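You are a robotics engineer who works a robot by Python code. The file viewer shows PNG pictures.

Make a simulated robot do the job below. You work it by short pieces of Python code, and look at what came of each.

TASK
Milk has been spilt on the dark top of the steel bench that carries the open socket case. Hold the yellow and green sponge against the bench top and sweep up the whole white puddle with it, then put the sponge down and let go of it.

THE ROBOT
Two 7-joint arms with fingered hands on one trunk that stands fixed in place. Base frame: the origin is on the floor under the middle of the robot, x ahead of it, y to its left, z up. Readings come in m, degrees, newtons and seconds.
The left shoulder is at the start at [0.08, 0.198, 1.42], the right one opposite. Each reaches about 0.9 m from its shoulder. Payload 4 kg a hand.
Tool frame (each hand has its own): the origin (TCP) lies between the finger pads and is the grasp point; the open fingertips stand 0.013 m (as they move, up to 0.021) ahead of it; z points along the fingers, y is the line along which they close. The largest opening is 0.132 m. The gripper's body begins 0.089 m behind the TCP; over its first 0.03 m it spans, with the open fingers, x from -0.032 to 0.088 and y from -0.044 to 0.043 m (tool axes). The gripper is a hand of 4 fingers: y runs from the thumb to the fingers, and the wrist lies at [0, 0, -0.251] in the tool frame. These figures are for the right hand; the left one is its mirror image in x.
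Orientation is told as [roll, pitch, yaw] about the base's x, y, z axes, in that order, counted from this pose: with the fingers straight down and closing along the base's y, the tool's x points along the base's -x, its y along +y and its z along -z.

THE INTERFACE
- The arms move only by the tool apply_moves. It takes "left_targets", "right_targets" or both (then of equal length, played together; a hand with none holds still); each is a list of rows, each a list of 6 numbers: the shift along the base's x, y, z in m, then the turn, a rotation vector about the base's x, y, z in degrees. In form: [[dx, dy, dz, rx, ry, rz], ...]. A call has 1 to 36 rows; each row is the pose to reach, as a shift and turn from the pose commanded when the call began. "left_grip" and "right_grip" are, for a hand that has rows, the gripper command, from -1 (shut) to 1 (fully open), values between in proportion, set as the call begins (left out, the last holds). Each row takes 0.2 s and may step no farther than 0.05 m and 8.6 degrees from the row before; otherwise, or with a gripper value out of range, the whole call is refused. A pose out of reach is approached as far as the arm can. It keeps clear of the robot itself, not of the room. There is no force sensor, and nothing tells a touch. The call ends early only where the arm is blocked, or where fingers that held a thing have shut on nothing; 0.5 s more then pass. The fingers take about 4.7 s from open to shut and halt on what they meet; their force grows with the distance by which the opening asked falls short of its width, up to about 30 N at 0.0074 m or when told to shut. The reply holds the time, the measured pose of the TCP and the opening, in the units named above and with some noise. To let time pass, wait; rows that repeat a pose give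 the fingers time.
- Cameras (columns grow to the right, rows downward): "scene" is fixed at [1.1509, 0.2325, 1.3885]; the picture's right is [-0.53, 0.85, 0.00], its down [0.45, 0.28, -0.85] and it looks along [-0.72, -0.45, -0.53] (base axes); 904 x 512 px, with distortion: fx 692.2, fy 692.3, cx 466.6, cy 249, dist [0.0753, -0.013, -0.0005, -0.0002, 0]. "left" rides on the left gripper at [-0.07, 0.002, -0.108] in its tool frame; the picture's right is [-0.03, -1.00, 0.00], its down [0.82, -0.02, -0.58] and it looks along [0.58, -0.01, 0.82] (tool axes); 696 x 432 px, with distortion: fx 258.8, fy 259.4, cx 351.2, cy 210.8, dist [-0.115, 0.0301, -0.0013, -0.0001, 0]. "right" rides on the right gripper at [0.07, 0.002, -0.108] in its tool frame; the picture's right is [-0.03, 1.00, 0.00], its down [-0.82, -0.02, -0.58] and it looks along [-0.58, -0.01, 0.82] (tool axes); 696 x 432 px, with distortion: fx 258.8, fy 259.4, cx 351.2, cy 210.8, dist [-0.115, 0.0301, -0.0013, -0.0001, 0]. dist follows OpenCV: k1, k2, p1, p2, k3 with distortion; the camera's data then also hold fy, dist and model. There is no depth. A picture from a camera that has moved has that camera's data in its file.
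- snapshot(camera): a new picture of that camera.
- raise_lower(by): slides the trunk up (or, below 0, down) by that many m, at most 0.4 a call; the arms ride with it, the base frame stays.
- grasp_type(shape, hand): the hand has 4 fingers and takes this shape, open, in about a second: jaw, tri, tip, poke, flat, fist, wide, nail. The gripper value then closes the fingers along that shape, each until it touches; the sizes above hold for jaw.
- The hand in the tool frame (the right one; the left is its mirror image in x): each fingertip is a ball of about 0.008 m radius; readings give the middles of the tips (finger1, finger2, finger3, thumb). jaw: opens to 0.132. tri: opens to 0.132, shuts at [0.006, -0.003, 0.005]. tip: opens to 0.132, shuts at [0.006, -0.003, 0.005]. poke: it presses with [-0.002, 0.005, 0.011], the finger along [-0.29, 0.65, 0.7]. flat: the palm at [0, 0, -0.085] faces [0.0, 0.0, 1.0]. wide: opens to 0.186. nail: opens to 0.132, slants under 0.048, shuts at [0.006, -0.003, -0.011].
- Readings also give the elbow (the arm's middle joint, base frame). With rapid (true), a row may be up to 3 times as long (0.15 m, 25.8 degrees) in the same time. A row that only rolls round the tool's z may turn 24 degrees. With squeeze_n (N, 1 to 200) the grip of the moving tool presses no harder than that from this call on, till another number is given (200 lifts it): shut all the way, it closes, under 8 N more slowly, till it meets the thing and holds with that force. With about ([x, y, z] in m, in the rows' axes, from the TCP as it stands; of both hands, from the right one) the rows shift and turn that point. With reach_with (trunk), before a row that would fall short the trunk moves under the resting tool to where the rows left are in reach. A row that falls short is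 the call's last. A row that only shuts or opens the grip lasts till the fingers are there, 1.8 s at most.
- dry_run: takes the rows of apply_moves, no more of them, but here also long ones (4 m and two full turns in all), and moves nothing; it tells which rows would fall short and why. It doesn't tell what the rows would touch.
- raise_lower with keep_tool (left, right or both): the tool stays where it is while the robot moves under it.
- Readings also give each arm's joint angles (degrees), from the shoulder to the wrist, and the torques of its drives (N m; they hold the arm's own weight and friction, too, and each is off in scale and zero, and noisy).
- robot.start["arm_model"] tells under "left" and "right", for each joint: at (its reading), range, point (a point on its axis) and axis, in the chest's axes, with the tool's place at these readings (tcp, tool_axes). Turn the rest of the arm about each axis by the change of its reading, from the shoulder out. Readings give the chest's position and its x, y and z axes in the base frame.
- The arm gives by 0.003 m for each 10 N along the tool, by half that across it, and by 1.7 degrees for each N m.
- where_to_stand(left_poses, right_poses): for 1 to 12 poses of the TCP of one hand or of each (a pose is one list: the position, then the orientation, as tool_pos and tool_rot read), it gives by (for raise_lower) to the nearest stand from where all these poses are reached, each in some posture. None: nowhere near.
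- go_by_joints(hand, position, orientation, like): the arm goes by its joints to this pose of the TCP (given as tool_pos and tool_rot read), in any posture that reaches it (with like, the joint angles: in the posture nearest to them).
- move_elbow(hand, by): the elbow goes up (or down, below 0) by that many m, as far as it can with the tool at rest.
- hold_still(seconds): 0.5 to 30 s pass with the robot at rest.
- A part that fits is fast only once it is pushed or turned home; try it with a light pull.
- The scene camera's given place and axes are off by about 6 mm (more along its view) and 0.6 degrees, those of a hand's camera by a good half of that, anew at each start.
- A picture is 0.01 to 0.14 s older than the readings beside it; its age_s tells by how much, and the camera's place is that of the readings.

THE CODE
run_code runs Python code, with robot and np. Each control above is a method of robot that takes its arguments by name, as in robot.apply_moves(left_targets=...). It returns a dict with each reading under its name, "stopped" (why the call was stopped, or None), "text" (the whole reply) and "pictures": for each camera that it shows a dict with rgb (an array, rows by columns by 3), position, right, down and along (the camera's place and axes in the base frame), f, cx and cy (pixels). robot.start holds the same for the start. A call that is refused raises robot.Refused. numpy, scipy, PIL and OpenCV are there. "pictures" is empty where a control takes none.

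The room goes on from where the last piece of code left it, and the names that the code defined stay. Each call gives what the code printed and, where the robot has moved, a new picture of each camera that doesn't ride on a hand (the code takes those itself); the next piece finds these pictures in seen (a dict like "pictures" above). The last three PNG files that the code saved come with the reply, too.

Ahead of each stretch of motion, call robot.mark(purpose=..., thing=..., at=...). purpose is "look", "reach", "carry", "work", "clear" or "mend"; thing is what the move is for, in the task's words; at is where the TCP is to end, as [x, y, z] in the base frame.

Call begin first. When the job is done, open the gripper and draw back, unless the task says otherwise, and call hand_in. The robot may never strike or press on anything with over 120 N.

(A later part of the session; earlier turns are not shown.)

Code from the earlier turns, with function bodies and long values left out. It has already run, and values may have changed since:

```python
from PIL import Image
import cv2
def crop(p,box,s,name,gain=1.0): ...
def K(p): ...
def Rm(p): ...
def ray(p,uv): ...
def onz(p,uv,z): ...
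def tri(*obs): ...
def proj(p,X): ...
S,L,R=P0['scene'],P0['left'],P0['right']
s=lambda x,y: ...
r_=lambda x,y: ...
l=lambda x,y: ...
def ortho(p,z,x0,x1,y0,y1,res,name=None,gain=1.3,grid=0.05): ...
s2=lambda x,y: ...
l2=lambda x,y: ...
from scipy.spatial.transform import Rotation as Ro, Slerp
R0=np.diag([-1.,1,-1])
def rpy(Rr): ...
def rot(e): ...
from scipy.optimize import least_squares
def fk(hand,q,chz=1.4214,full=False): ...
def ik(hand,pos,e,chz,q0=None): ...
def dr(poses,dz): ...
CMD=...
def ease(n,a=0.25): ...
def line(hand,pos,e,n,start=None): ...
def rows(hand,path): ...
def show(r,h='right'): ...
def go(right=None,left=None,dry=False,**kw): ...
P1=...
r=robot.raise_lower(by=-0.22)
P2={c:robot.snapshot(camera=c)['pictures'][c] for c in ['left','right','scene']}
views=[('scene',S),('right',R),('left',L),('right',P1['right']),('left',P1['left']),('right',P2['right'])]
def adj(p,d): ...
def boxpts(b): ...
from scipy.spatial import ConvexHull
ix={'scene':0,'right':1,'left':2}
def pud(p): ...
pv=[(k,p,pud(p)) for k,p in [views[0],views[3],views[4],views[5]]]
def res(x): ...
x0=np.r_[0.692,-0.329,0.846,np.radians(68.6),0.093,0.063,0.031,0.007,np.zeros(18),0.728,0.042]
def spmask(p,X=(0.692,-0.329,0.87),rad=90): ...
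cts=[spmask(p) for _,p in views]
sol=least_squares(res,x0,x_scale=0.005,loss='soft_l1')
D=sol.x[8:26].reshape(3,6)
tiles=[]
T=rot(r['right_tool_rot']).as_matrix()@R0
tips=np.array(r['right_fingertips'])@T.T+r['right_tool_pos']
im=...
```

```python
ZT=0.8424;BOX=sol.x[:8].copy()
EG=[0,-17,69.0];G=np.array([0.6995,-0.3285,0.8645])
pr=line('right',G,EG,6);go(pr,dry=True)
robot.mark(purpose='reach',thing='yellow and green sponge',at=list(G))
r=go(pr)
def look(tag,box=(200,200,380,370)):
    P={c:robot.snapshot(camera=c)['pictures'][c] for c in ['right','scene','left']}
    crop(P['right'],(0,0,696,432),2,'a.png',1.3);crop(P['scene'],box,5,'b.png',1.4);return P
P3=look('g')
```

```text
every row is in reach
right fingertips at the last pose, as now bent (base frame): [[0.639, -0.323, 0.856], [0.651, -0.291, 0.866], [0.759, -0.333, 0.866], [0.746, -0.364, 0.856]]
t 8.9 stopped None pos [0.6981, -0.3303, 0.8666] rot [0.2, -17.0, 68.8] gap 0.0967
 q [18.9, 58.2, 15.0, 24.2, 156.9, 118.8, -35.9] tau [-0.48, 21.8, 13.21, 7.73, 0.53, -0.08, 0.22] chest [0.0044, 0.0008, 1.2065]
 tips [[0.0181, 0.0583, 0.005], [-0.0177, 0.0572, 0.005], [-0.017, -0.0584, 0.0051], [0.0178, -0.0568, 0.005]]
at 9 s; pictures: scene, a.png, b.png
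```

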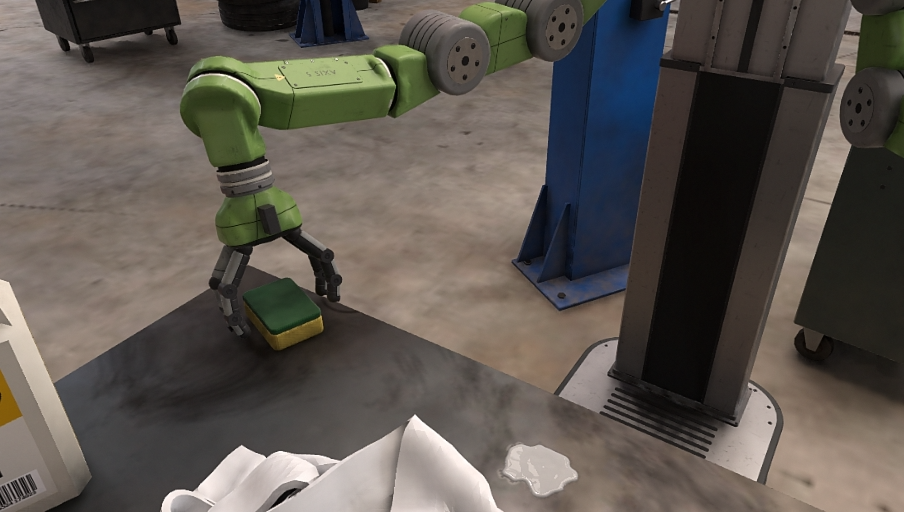

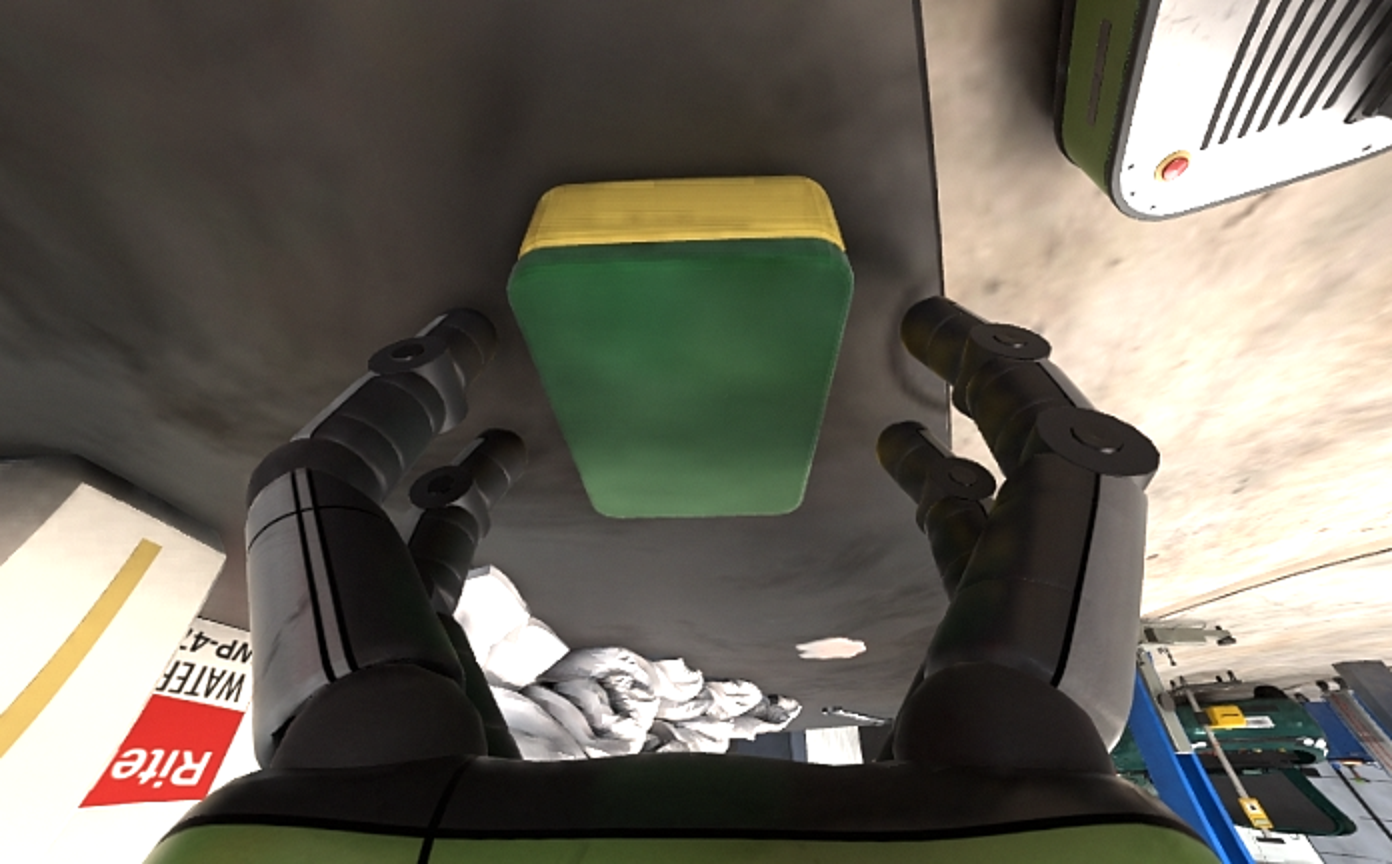

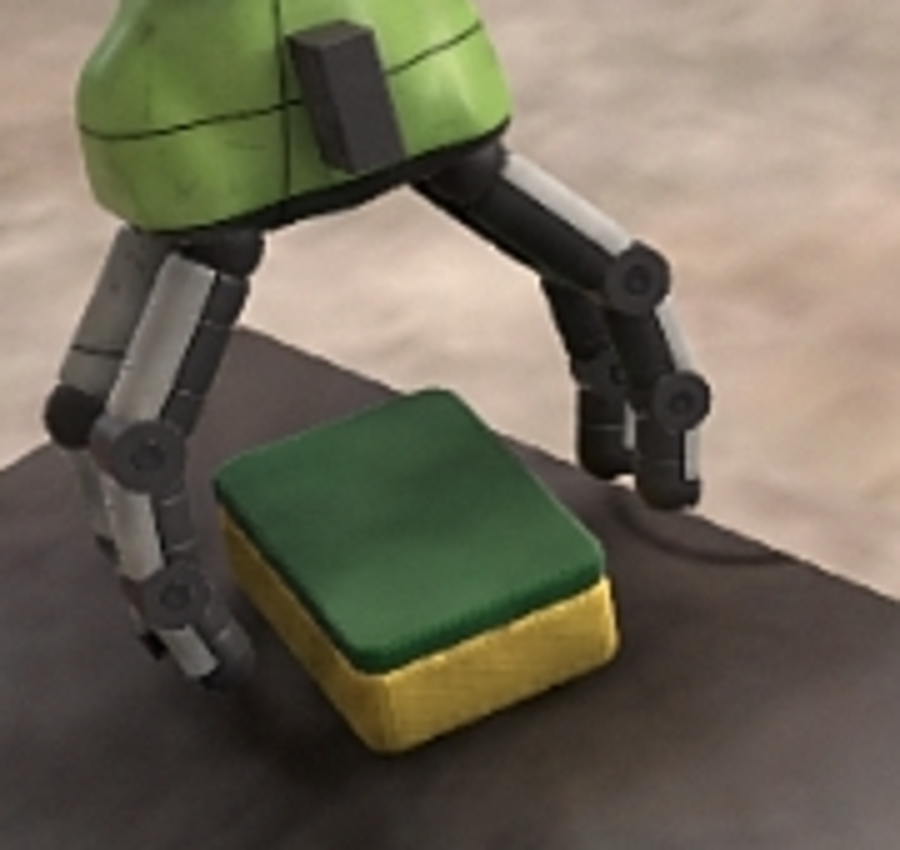

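```python
views=[('scene',S),('right',R),('left',L),('right',P1['right']),('right',P2['right']),('right',P3['right'])]
cts=[spmask(p,(0.699,-0.328,0.865),115 if i==5 else 90) for i,(_,p) in enumerate(views)]
pv.append(('right',P3['right'],np.array([415.0,323.5])))
sol=least_squares(res,sol.x,x_scale=0.005,loss='soft_l1');print(sol.x[:8],np.degrees(sol.x[3]),sol.x[26:],sol.cost);print(sol.x[8:26].reshape(3,6));print(np.sqrt(np.diag(np.linalg.inv(sol.jac.T@sol.jac)))[:8])
for i in range(4):
    q=robot.snapshot(camera='right');print(q.get('right_tool_pos'),q.get('right_joint torques'),q['pictures']['right']['position'])
```

```text
[ 0.7012 -0.3295  0.8391  1.2073  0.0962  0.066   0.0309  0.0101] 69.17113706479932 [0.732  0.0444] 72.92922161573695
[[-0.0025  0.0025 -0.0012  0.0083  0.0063  0.0011]
 [ 0.0001 -0.0025 -0.0009  0.0071 -0.0013  0.0024]
 [-0.0003 -0.0026 -0.0021 -0.0039 -0.0027  0.004 ]]
[0.0012 0.0019 0.003  0.0062 0.001  0.0005 0.001  0.0009]
None None [ 0.6609 -0.4212  0.9477]
None None [ 0.6609 -0.4212  0.9477]
None None [ 0.6609 -0.4212  0.9477]
None None [ 0.6609 -0.4212  0.9477]
at 9 s; pictures: none, as the robot has not moved
```

```python
D2=sol.x[8:26].reshape(3,6)
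im=cv2.resize(P3['right']['rgb'][60:290,220:460],None,fx=4,fy=4,interpolation=cv2.INTER_CUBIC);c=np.array([220,60])
for dd,b,col in [(D,BOX,(255,0,0)),(D2,sol.x[:8],(255,0,255))]:
    uv=proj(adj(P3['right'],dd[1]),boxpts(b));h=uv[ConvexHull(uv).vertices];cv2.polylines(im,[((h-c+.5)*4).astype(np.int32)],True,col,1)
for q in cts[-1]: cv2.circle(im,tuple(int(v) for v in (q-c+.5)*4),1,(0,255,255),-1)
Image.fromarray(im).save('a.png');print(res(sol.x)[-28:])
```

```text
[-0.081   0.0698 -0.0703  0.5154  0.0062  0.3086 -0.2028 -0.2588  0.3367
  0.5977 -0.4941  0.5011 -0.1491  1.0326  0.7862  0.1357  0.0371 -1.0065
 -0.3711  1.4216 -0.2507  0.4826 -0.1188 -1.0297 -0.8367 -0.7822 -0.5345
  0.8045]
at 9 s; pictures: a.png
```

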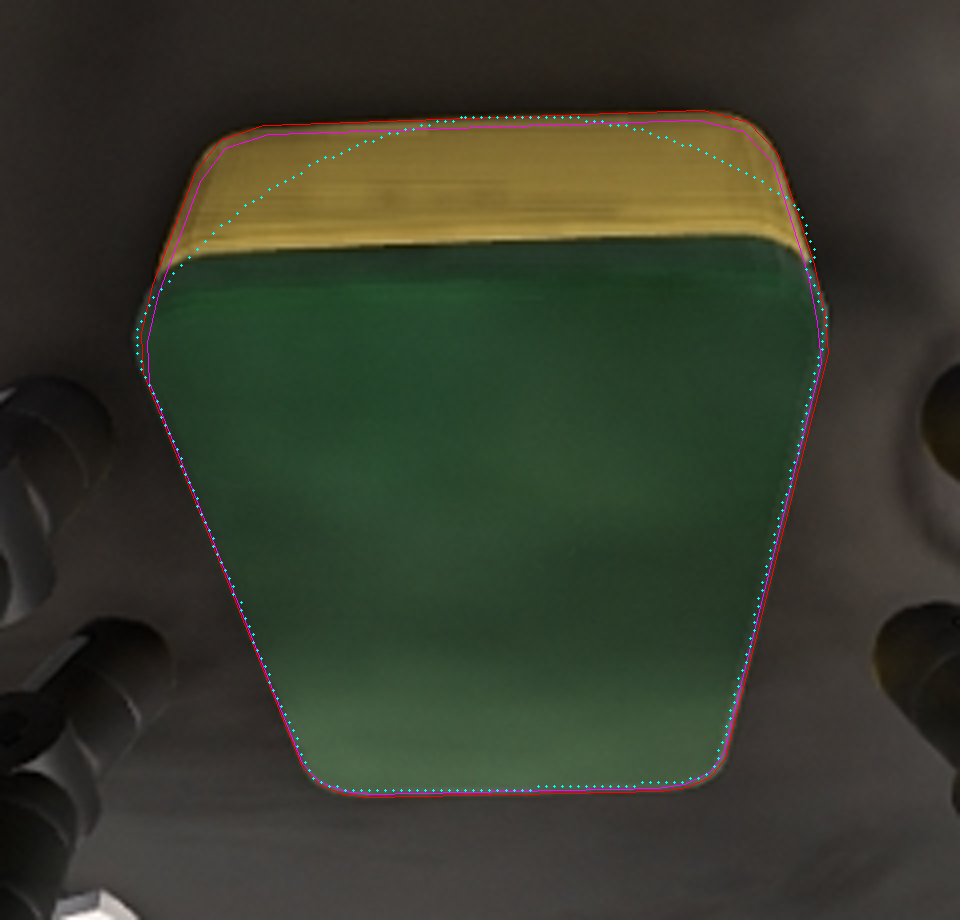

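```python
p=CMD['right'][0]+[0.0015,0.0012,-0.002]
robot.mark(purpose='reach',thing='yellow and green sponge',at=list(G))
r=go([(p,rot(EG))]*8,right_grip=-1,squeeze_n=25)
P4=look('g')
```

```text
t 11.0 stopped None pos [0.6986, -0.3288, 0.8627] rot [0.1, -17.0, 68.8] gap 0.0556
 q [18.8, 59.0, 13.9, 23.9, 157.5, 117.9, -35.4] tau [-0.11, 21.3, 13.25, 7.68, 0.46, -0.14, 0.17] chest [0.0043, 0.0008, 1.2065]
 tips [[0.0176, 0.0347, 0.0051], [-0.0183, 0.0349, 0.0055], [-0.0184, -0.0358, 0.0051], [0.0182, -0.0377, 0.0062]]
at 11 s; pictures: scene, a.png, b.png
```

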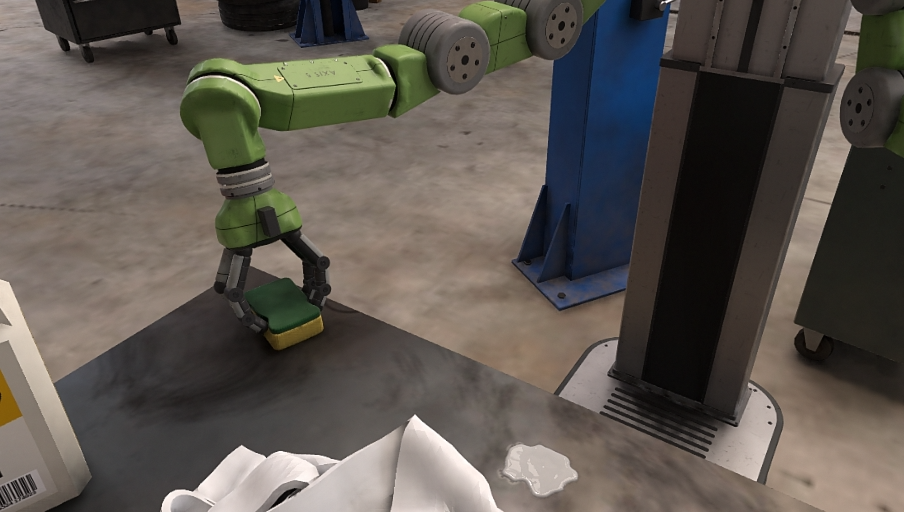

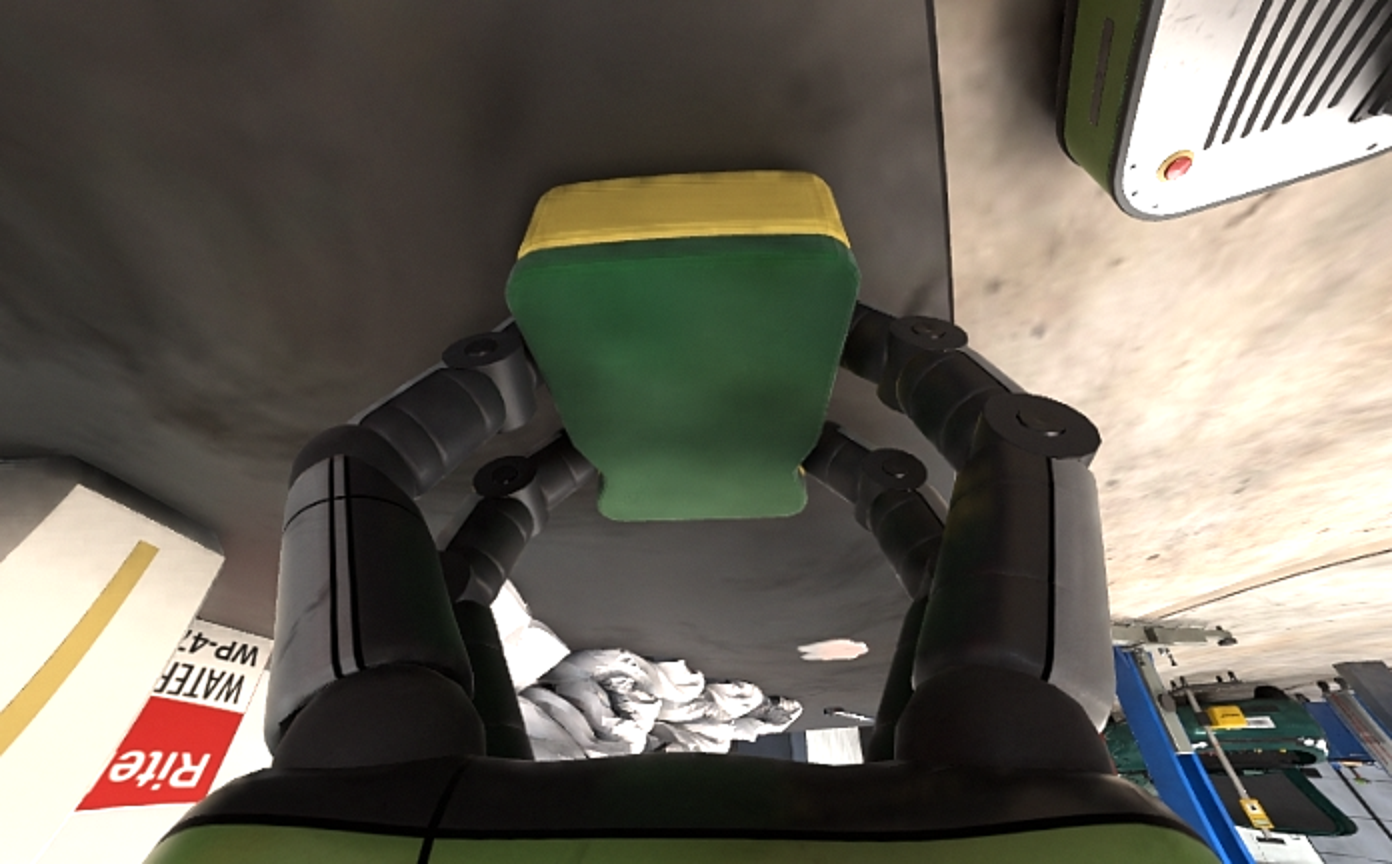

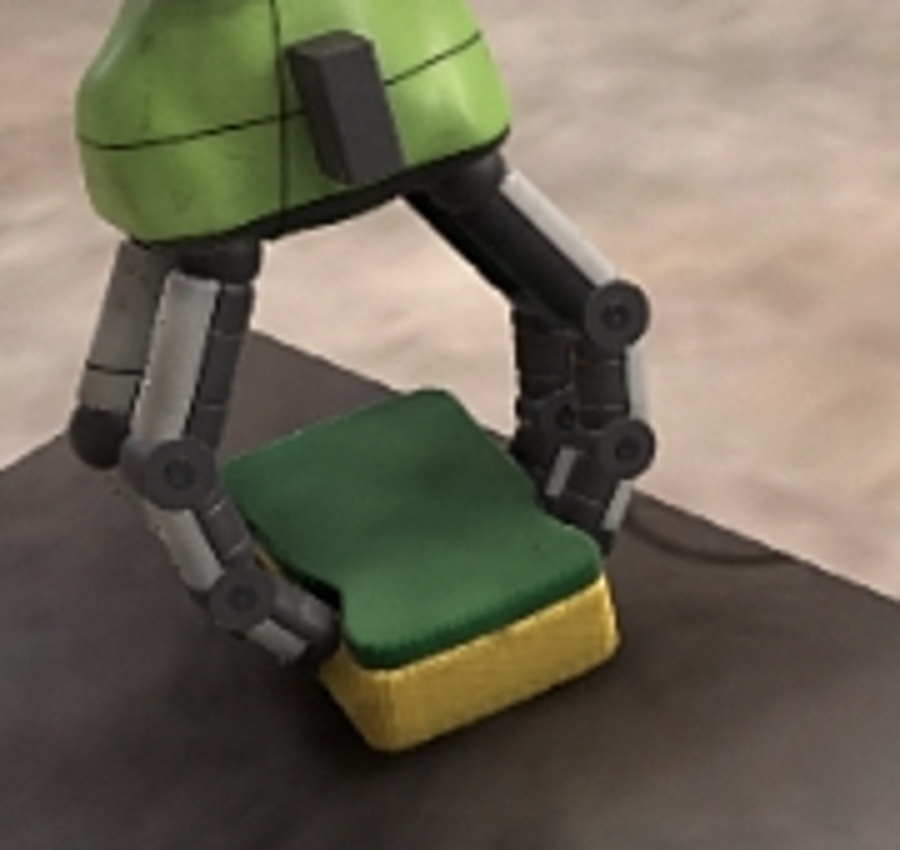

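```python
GC=CMD['right'];print(GC[0])
Sa=adj(S,D[0])
g=S['rgb'].mean(2);n,lab=cv2.connectedComponents((g>135).astype(np.uint8));m=(lab==lab[468,539]).astype(np.uint8)
ct=max(cv2.findContours(cv2.dilate(m,np.ones((3,3))),cv2.RETR_EXTERNAL,cv2.CHAIN_APPROX_NONE)[0],key=len)[:,0]
PUD=np.array([onz(Sa,uv,ZT) for uv in ct.astype(float)])
YW=20.5;u=np.array([np.cos(np.radians(YW)),np.sin(np.radians(YW)),0]);v=np.array([-u[1],u[0],0])
C=np.array([0.731,0.043,0]);a=(PUD-C)@u;b=(PUD-C)@v;print(a.min(),a.max(),b.min(),b.max())
C=C+u*(a.min()+a.max())/2+v*(b.min()+b.max())/2;print(C)
ZC=GC[0][2];EW=[0,-17,YW]
A=C-v*0.085+[0,0,ZC+0.015]
def bez(P,rA,rB,n,lo=0.1,hi=0.9):
    P=np.array(P);t=np.linspace(0,1,500)[:,None];B=(1-t)**3*P[0]+3*t*(1-t)**2*P[1]+3*t*t*(1-t)*P[2]+t**3*P[3]
    s=np.r_[0,np.cumsum(np.linalg.norm(np.diff(B,axis=0),axis=1))];s/=s[-1];sl=Slerp([0,1],Ro.concatenate([rA,rB]))
    return [(np.array([np.interp(e,s,B[:,k]) for k in range(3)]),sl(float(np.clip((e-lo)/(hi-lo),0,1)))) for e in ease(n)]
carry=bez([GC[0],GC[0]+[0,0,0.085],A+[-0.015,-0.02,0.055],A],GC[1],rot(EW),14,0.05,0.97)
sweep=[(C+v*s+[0,0,ZC-0.003],rot(EW)) for s in np.linspace(-0.085,0.085,8)]
go(carry+sweep,dry=True)
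q=None
for p,rr in carry[::2]+sweep:
    q,e1,e2=ik('right',p,rpy(rr),1.2065,q);print(p,q.round(0),round(e1,4))
```

```text
[ 0.701  -0.3273  0.8625]
-0.031068964584617977 0.031738711814099346 -0.03488233416452313 0.03765707188628537
[0.7308 0.0444 0.    ]
every row is in reach
right fingertips at the last pose, as now bent (base frame): [[0.673, 0.151, 0.851], [0.705, 0.163, 0.861], [0.73, 0.097, 0.861], [0.698, 0.083, 0.85]]
[ 0.7011 -0.3265  0.8704] [ 18.  62.   9.  27. 157. 119. -36.] 0.0
[ 0.7054 -0.3007  0.9009] [ 16.  57.  16.  32. 153. 126. -30.] 0.0
[ 0.715  -0.245   0.9184] [ 10.  52.  20.  39. 150. 129. -17.] 0.0
[ 0.7256 -0.1867  0.9225] [  4.  50.  20.  43. 148. 127.  -0.] 0.0
[ 0.7367 -0.1285  0.9183] [ -3.  52.  17.  44. 148. 121.  17.] 0.0
[ 0.7489 -0.072   0.9048] [ -9.  56.  11.  41. 148. 113.  36.] 0.0
[ 0.7586 -0.0388  0.8839] [-12.  62.   4.  35. 150. 103.  50.] 0.0
[ 0.7606 -0.0352  0.8595] [-13.  64.   0.  33. 153.  97.  53.] 0.0
[ 0.7521 -0.0125  0.8595] [-15.  63.   2.  34. 152.  98.  54.] 0.0
[0.7436 0.0103 0.8595] [-17.  62.   2.  35. 151.  99.  56.] 0.0
[0.7351 0.033  0.8595] [-19.  61.   3.  36. 150. 100.  58.] 0.0
[0.7266 0.0558 0.8595] [-22.  61.   2.  36. 149. 100.  60.] 0.0
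[0.7181 0.0785 0.8595] [-24.  62.   2.  36. 149.  99.  63.] 0.0
[0.7096 0.1013 0.8595] [-26.  63.   1.  35. 148.  98.  65.] 0.0
[0.7011 0.124  0.8595] [-28.  64.  -0.  33. 148.  97.  68.] 0.0
at 11 s; pictures: scene
```

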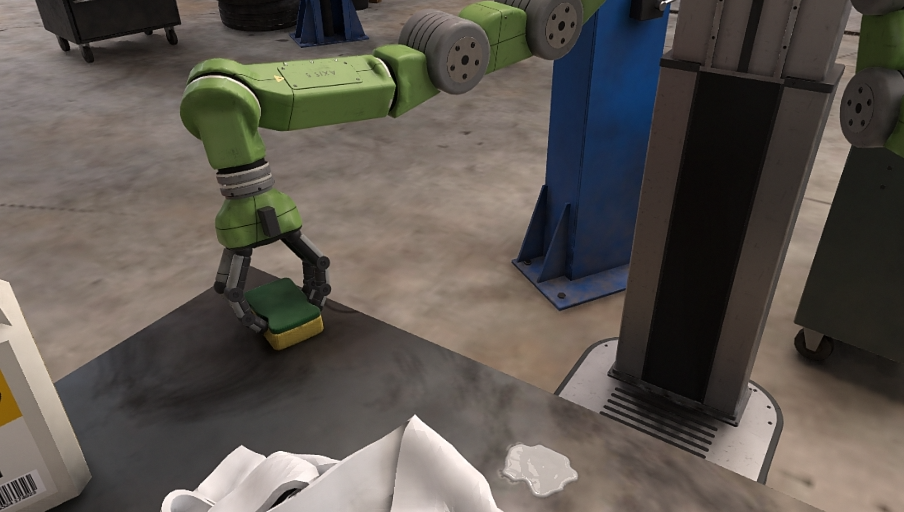

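```python
ims=[]
for p,dd in [(P1['right'],D[1]),(P2['right'],D[1]),(P1['left'],D[2])]:
    pa=adj(p,dd);im=cv2.resize(p['rgb'],None,fx=3,fy=3,interpolation=cv2.INTER_CUBIC)
    for pos,rr in carry[8:]+sweep[::7]:
        b=BOX.copy();b[:3]=pos-[0,0,0.02];b[3]=np.radians(rpy(rr)[2]);uv=proj(pa,boxpts(b));cv2.polylines(im,[((uv[ConvexHull(uv).vertices]+.5)*3).astype(np.int32)],True,(255,255,0),1)
    for z in np.arange(0.85,1.15,0.05):
        q=proj(pa,onz(Sa,(415,415),z))[0];cv2.circle(im,tuple(int(t) for t in q*3),3,(255,0,0),-1)
    c=(proj(pa,[0.8,0,0.88])[0]*3).astype(int)
    ims.append(np.array(Image.fromarray(im).crop((c[0]-300,c[1]-300,c[0]+300,c[1]+300))))
Image.fromarray(np.hstack(ims)).save('a.png');print([onz(Sa,(415,415),z) for z in np.arange(0.85,1.15,0.05)])
```

```text
[array([ 0.7445, -0.0949,  0.85  ]), array([ 0.7825, -0.0647,  0.9   ]), array([ 0.8206, -0.0344,  0.95  ]), array([ 0.8586, -0.0042,  1.    ]), array([0.8966, 0.0261, 1.05  ]), array([0.9347, 0.0563, 1.1   ])]
at 11 s; pictures: a.png
```

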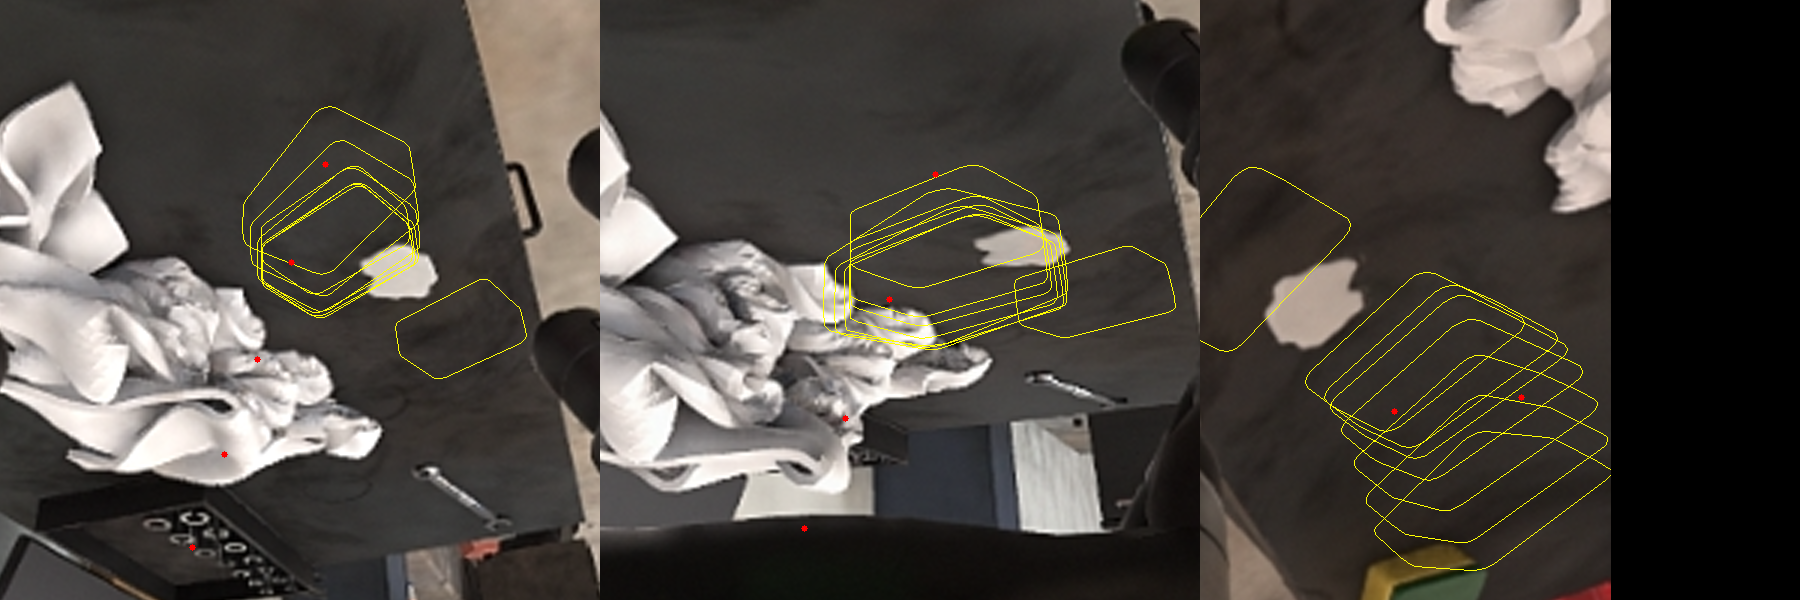

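```python
robot.mark(purpose='carry',thing='yellow and green sponge',at=[float(t) for t in A])
r=go(carry);RA=r
P5=look('c',(380,330,620,512))
```

```text
t 14.3 stopped None pos [0.7587, -0.0349, 0.8786] rot [0.0, -17.1, 20.7] gap 0.0204
 q [-12.6, 60.1, 7.8, 34.0, 150.7, 102.1, 50.3] tau [0.17, 21.66, 14.06, 8.07, 0.24, -0.38, 0.16] chest [0.0046, 0.0006, 1.2072]
 tips [[0.0184, 0.0148, 0.003], [-0.018, 0.0079, 0.0024], [-0.0182, -0.0096, 0.0034], [0.0182, -0.0149, 0.0027]]
at 14 s; pictures: scene, a.png, b.png
```

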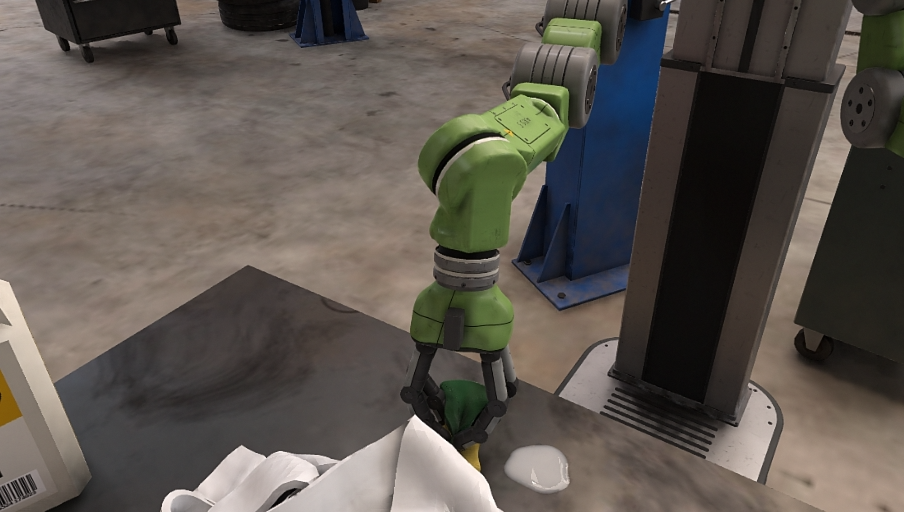

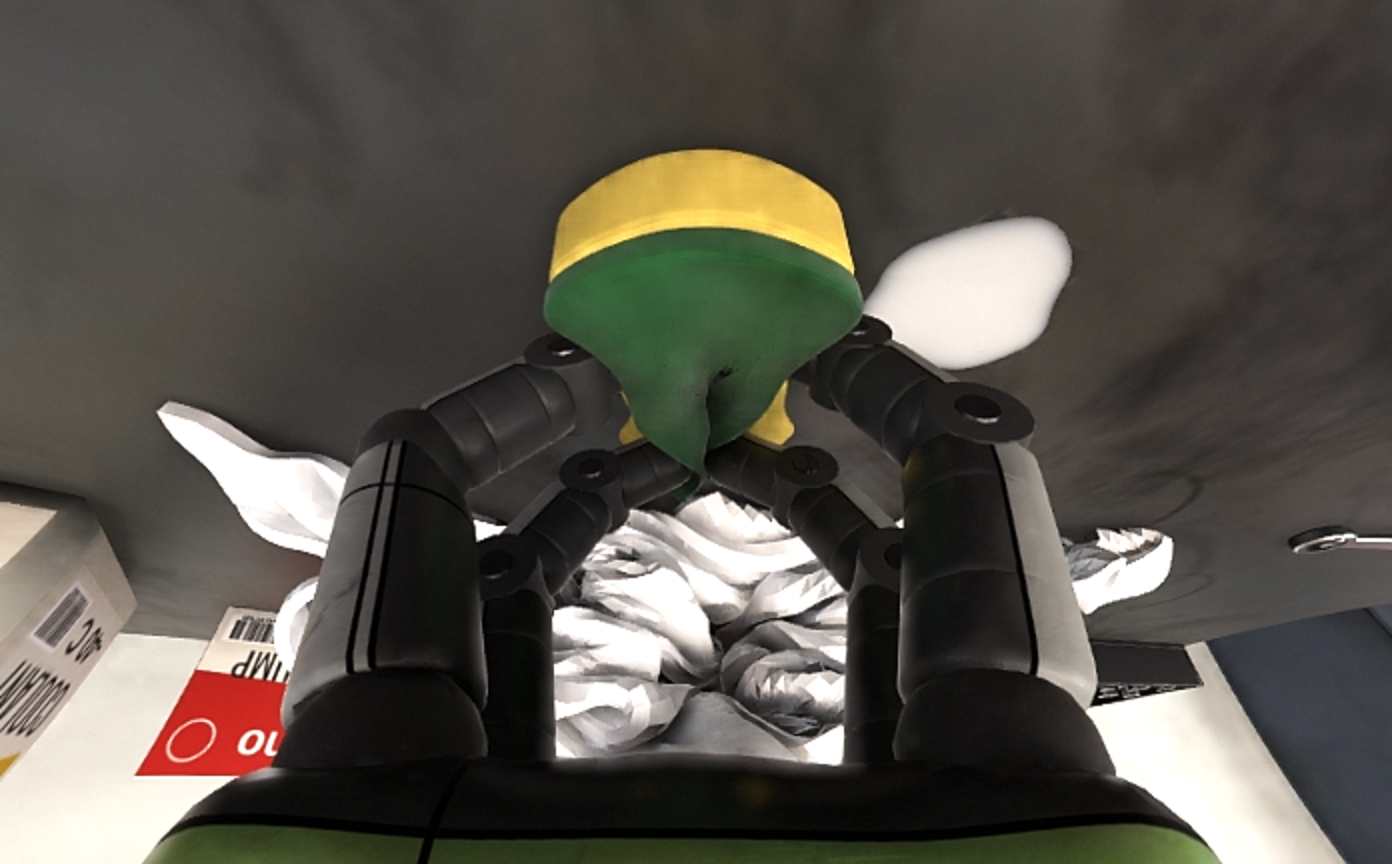

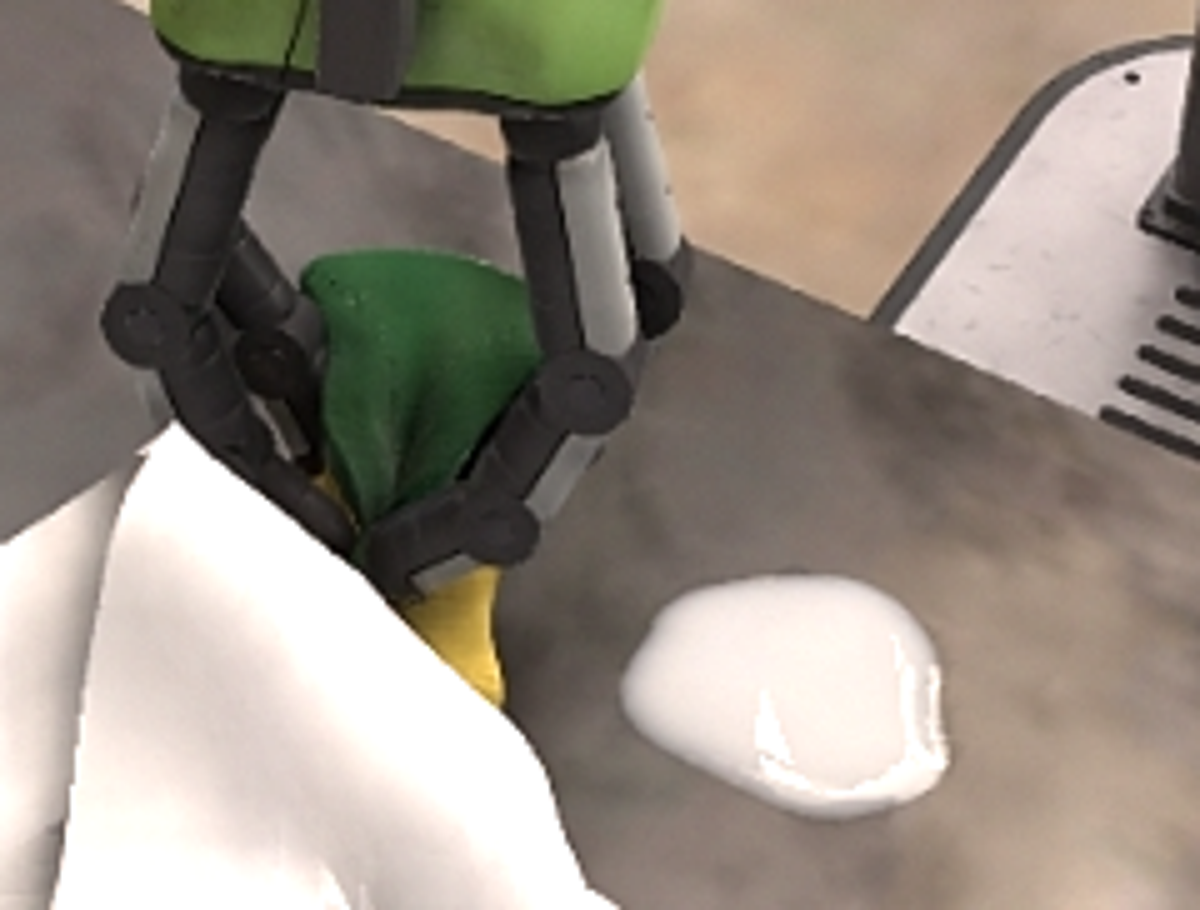

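```python
A0=A.copy();A0[2]=ZC
robot.mark(purpose='work',thing='sponge against the bench top',at=[float(t) for t in A0])
path=[(A0+[0,0,dz],rot(EW)) for dz in [0.009,0.005,0.0025,0.0012,0.0005,0]]
r=go(path,right_grip=-0.33)
P6=look('c',(380,330,620,512))
```

```text
t 16.0 stopped None pos [0.76, -0.0351, 0.8654] rot [0.1, -17.5, 20.7] gap 0.0296
 q [-12.5, 60.6, 5.9, 33.3, 152.2, 99.0, 51.5] tau [-0.18, 18.76, 11.97, 6.76, 0.03, -0.3, 0.17] chest [0.0025, 0.0021, 1.2074]
 tips [[0.0176, 0.0201, 0.0033], [-0.018, 0.0178, 0.0025], [-0.0186, -0.0189, 0.0044], [0.0182, -0.0209, 0.0034]]
at 16 s; pictures: scene, a.png, b.png
```

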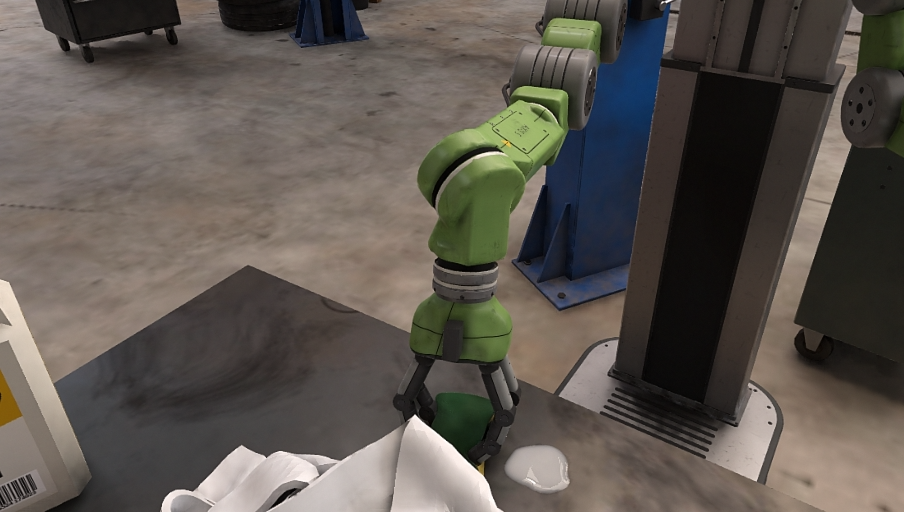

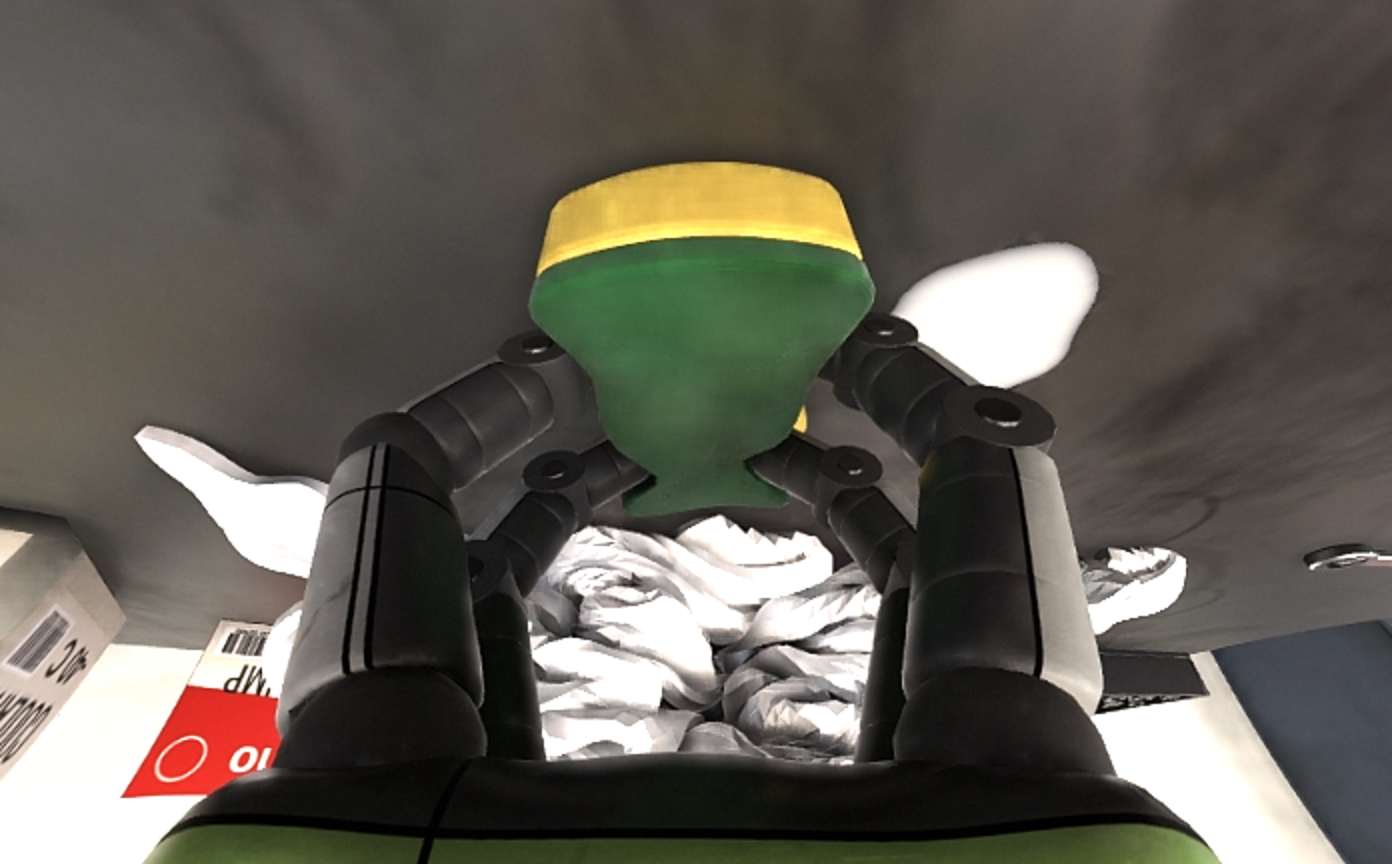

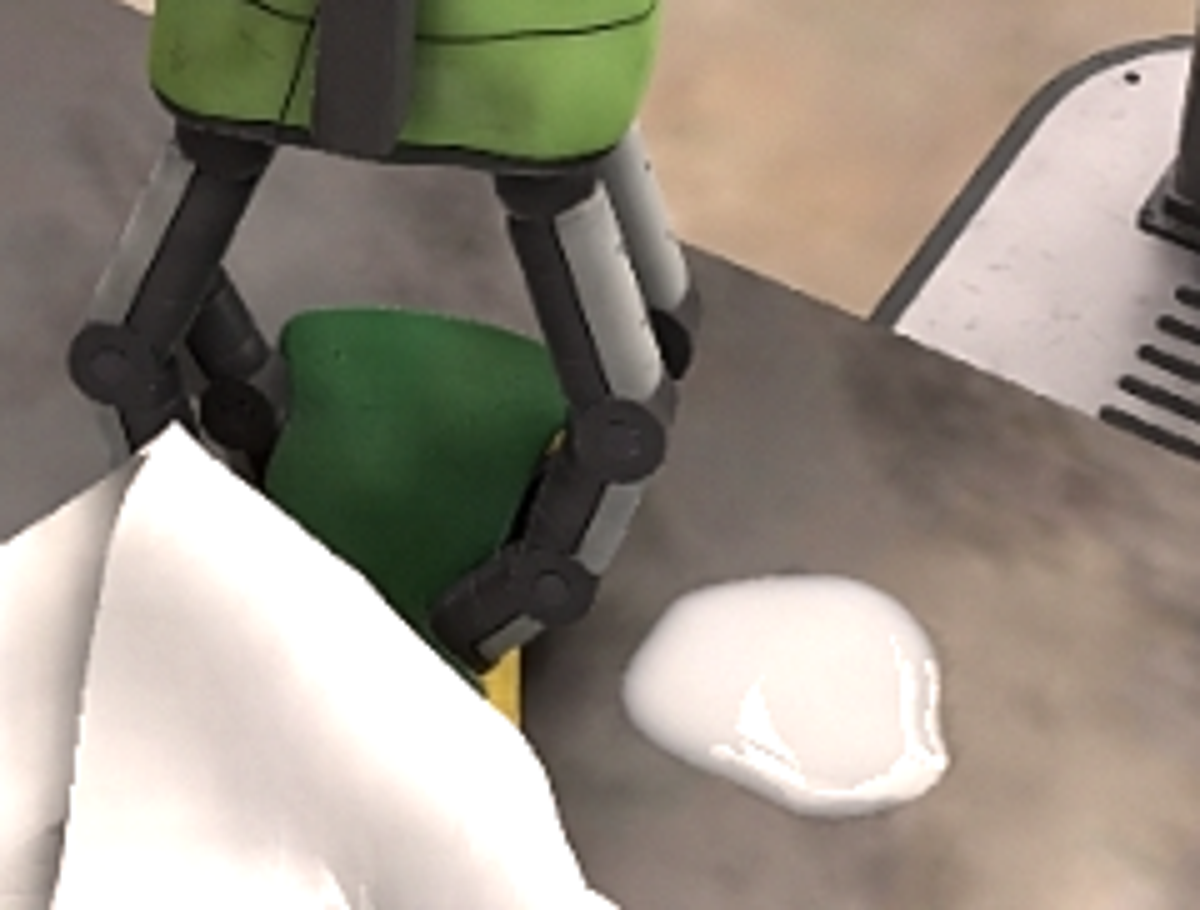

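```python
q=robot.dry_run(right_targets=[[0,0,0,0,0,0]]);print(q.keys())
if 'right_tool_pos' in q: show(q)
P7=look('c',(380,330,620,512))
ortho(adj(P7['scene'],D[0]),ZT,0.62,0.85,-0.1,0.2,0.0003,'c.png',1.1);
```

```text
dict_keys(['stopped', 'text', 'every row is in reach', 'right fingertips at the last pose, as now bent (base frame)', 'pictures'])
at 16 s; pictures: scene, a.png, b.png, c.png
```

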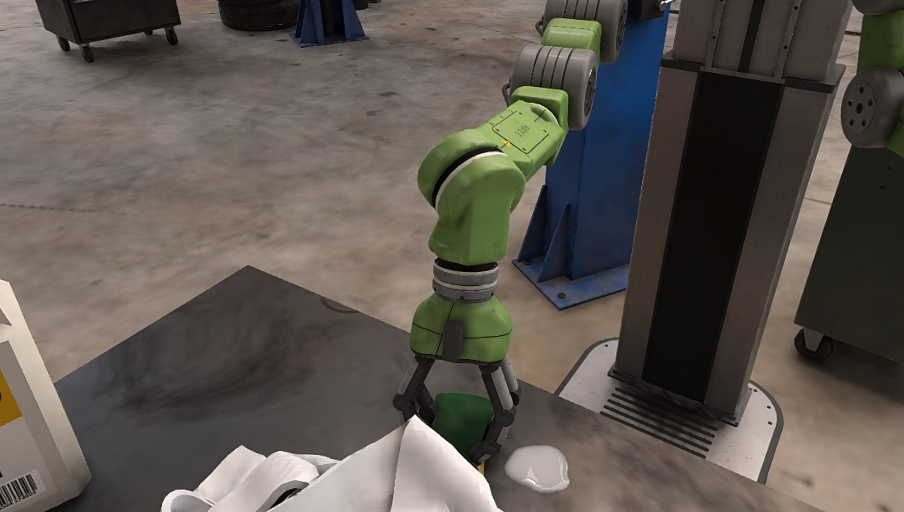

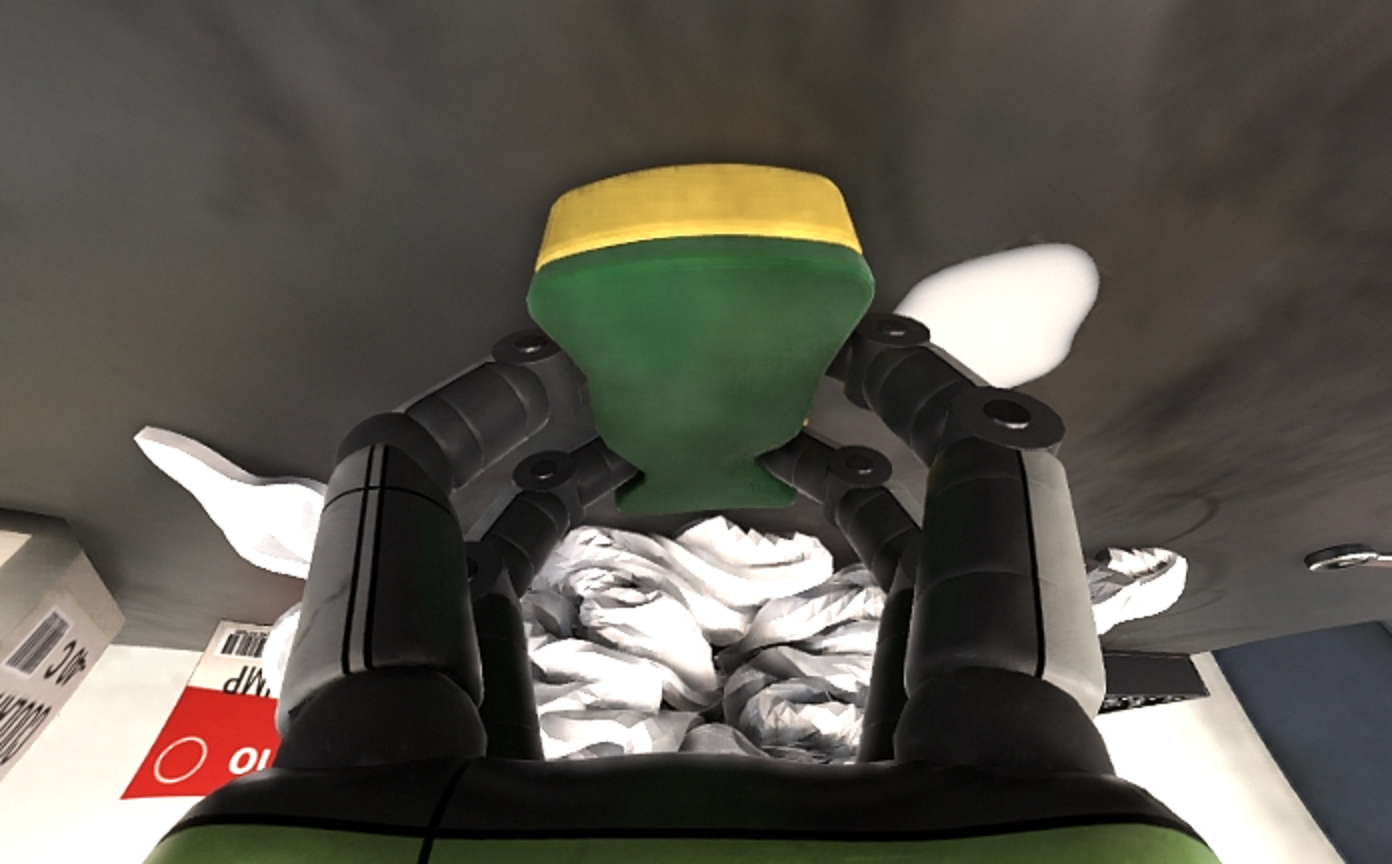

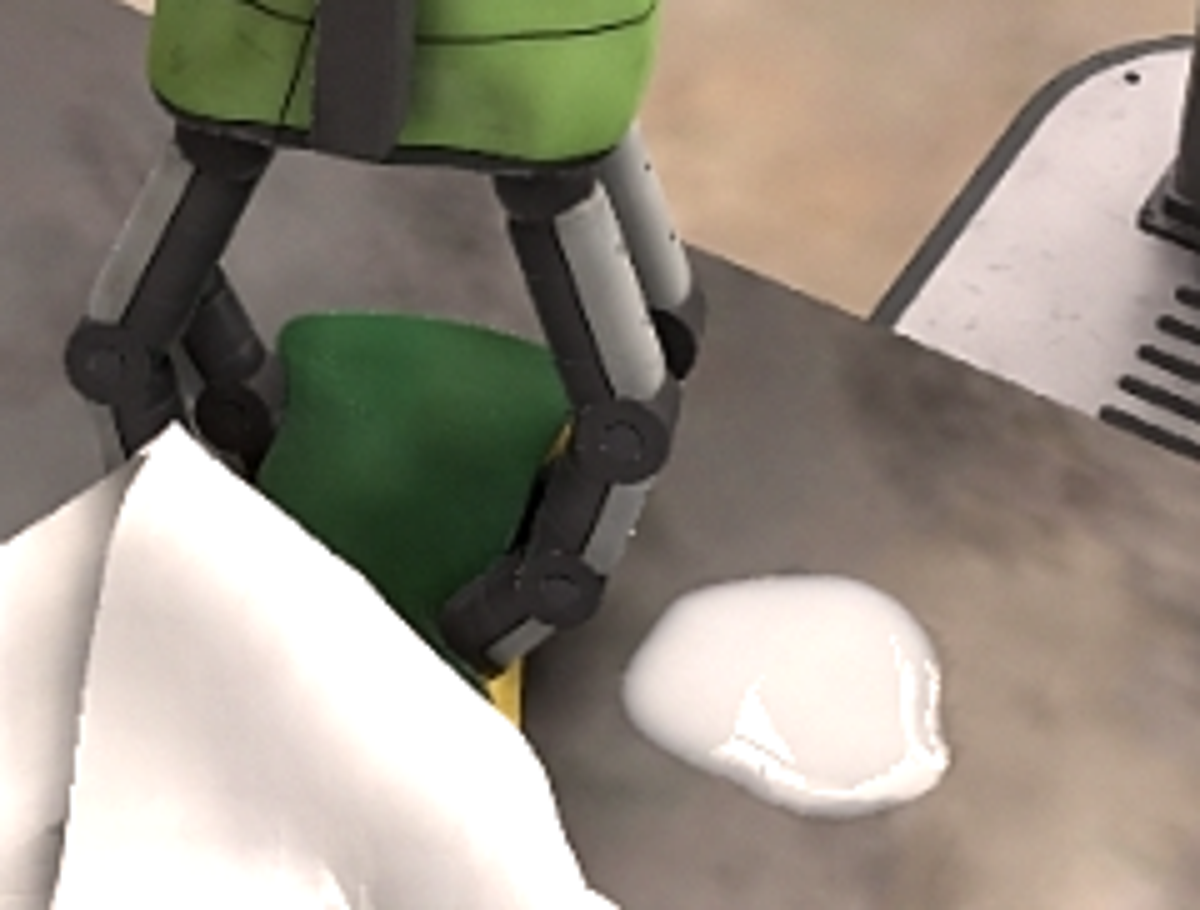

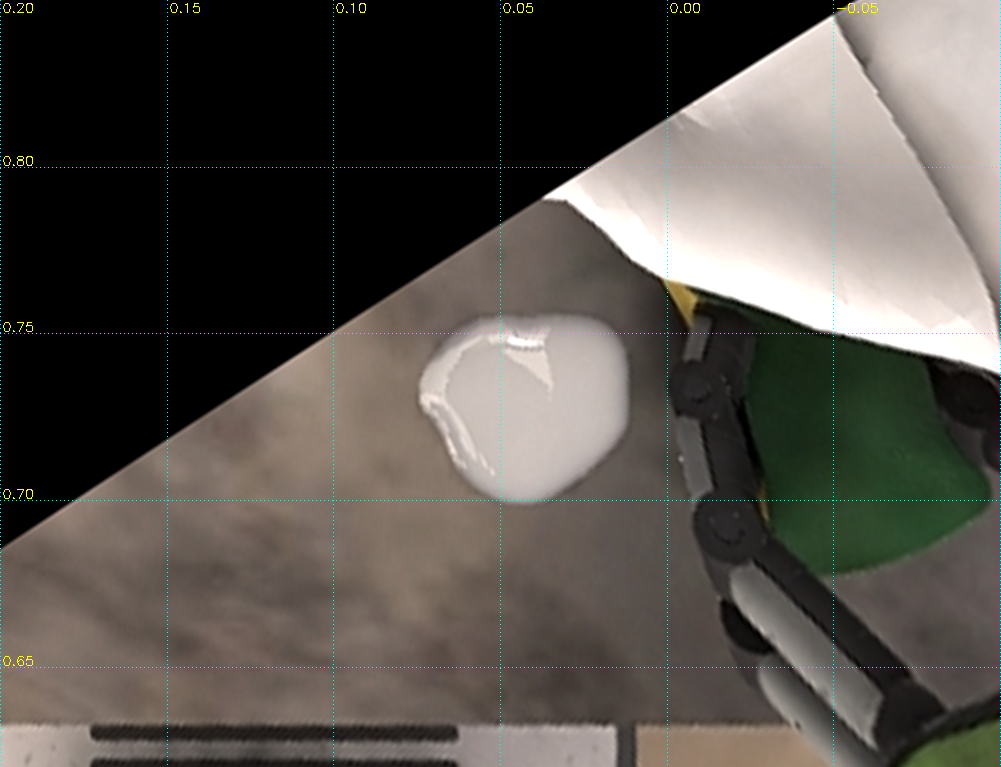

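```python
ZW=ZC-0.0015
E1=C+v*0.045+[0,0,ZW]
robot.mark(purpose='work',thing='white puddle of milk',at=[float(t) for t in E1])
path=[(C+v*(-0.085+0.13*s)+[0,0,ZW],rot(EW)) for s in ease(20,0.15)]
r=go(path)
P8=look('c',(420,330,660,512))
```

```text
t 20.9 stopped None pos [0.7133, 0.0868, 0.8632] rot [-0.2, -17.1, 20.6] gap 0.0327
 q [-24.6, 58.3, 7.2, 35.7, 147.3, 101.1, 62.7] tau [-1.04, 19.07, 11.84, 6.78, 0.57, -0.01, 0.1] chest [0.0027, 0.0022, 1.2074]
 tips [[0.0176, 0.028, 0.0066], [-0.0187, 0.0267, 0.0062], [-0.018, -0.0265, 0.0064], [0.0178, -0.0258, 0.0058]]
at 21 s; pictures: scene, a.png, b.png
```

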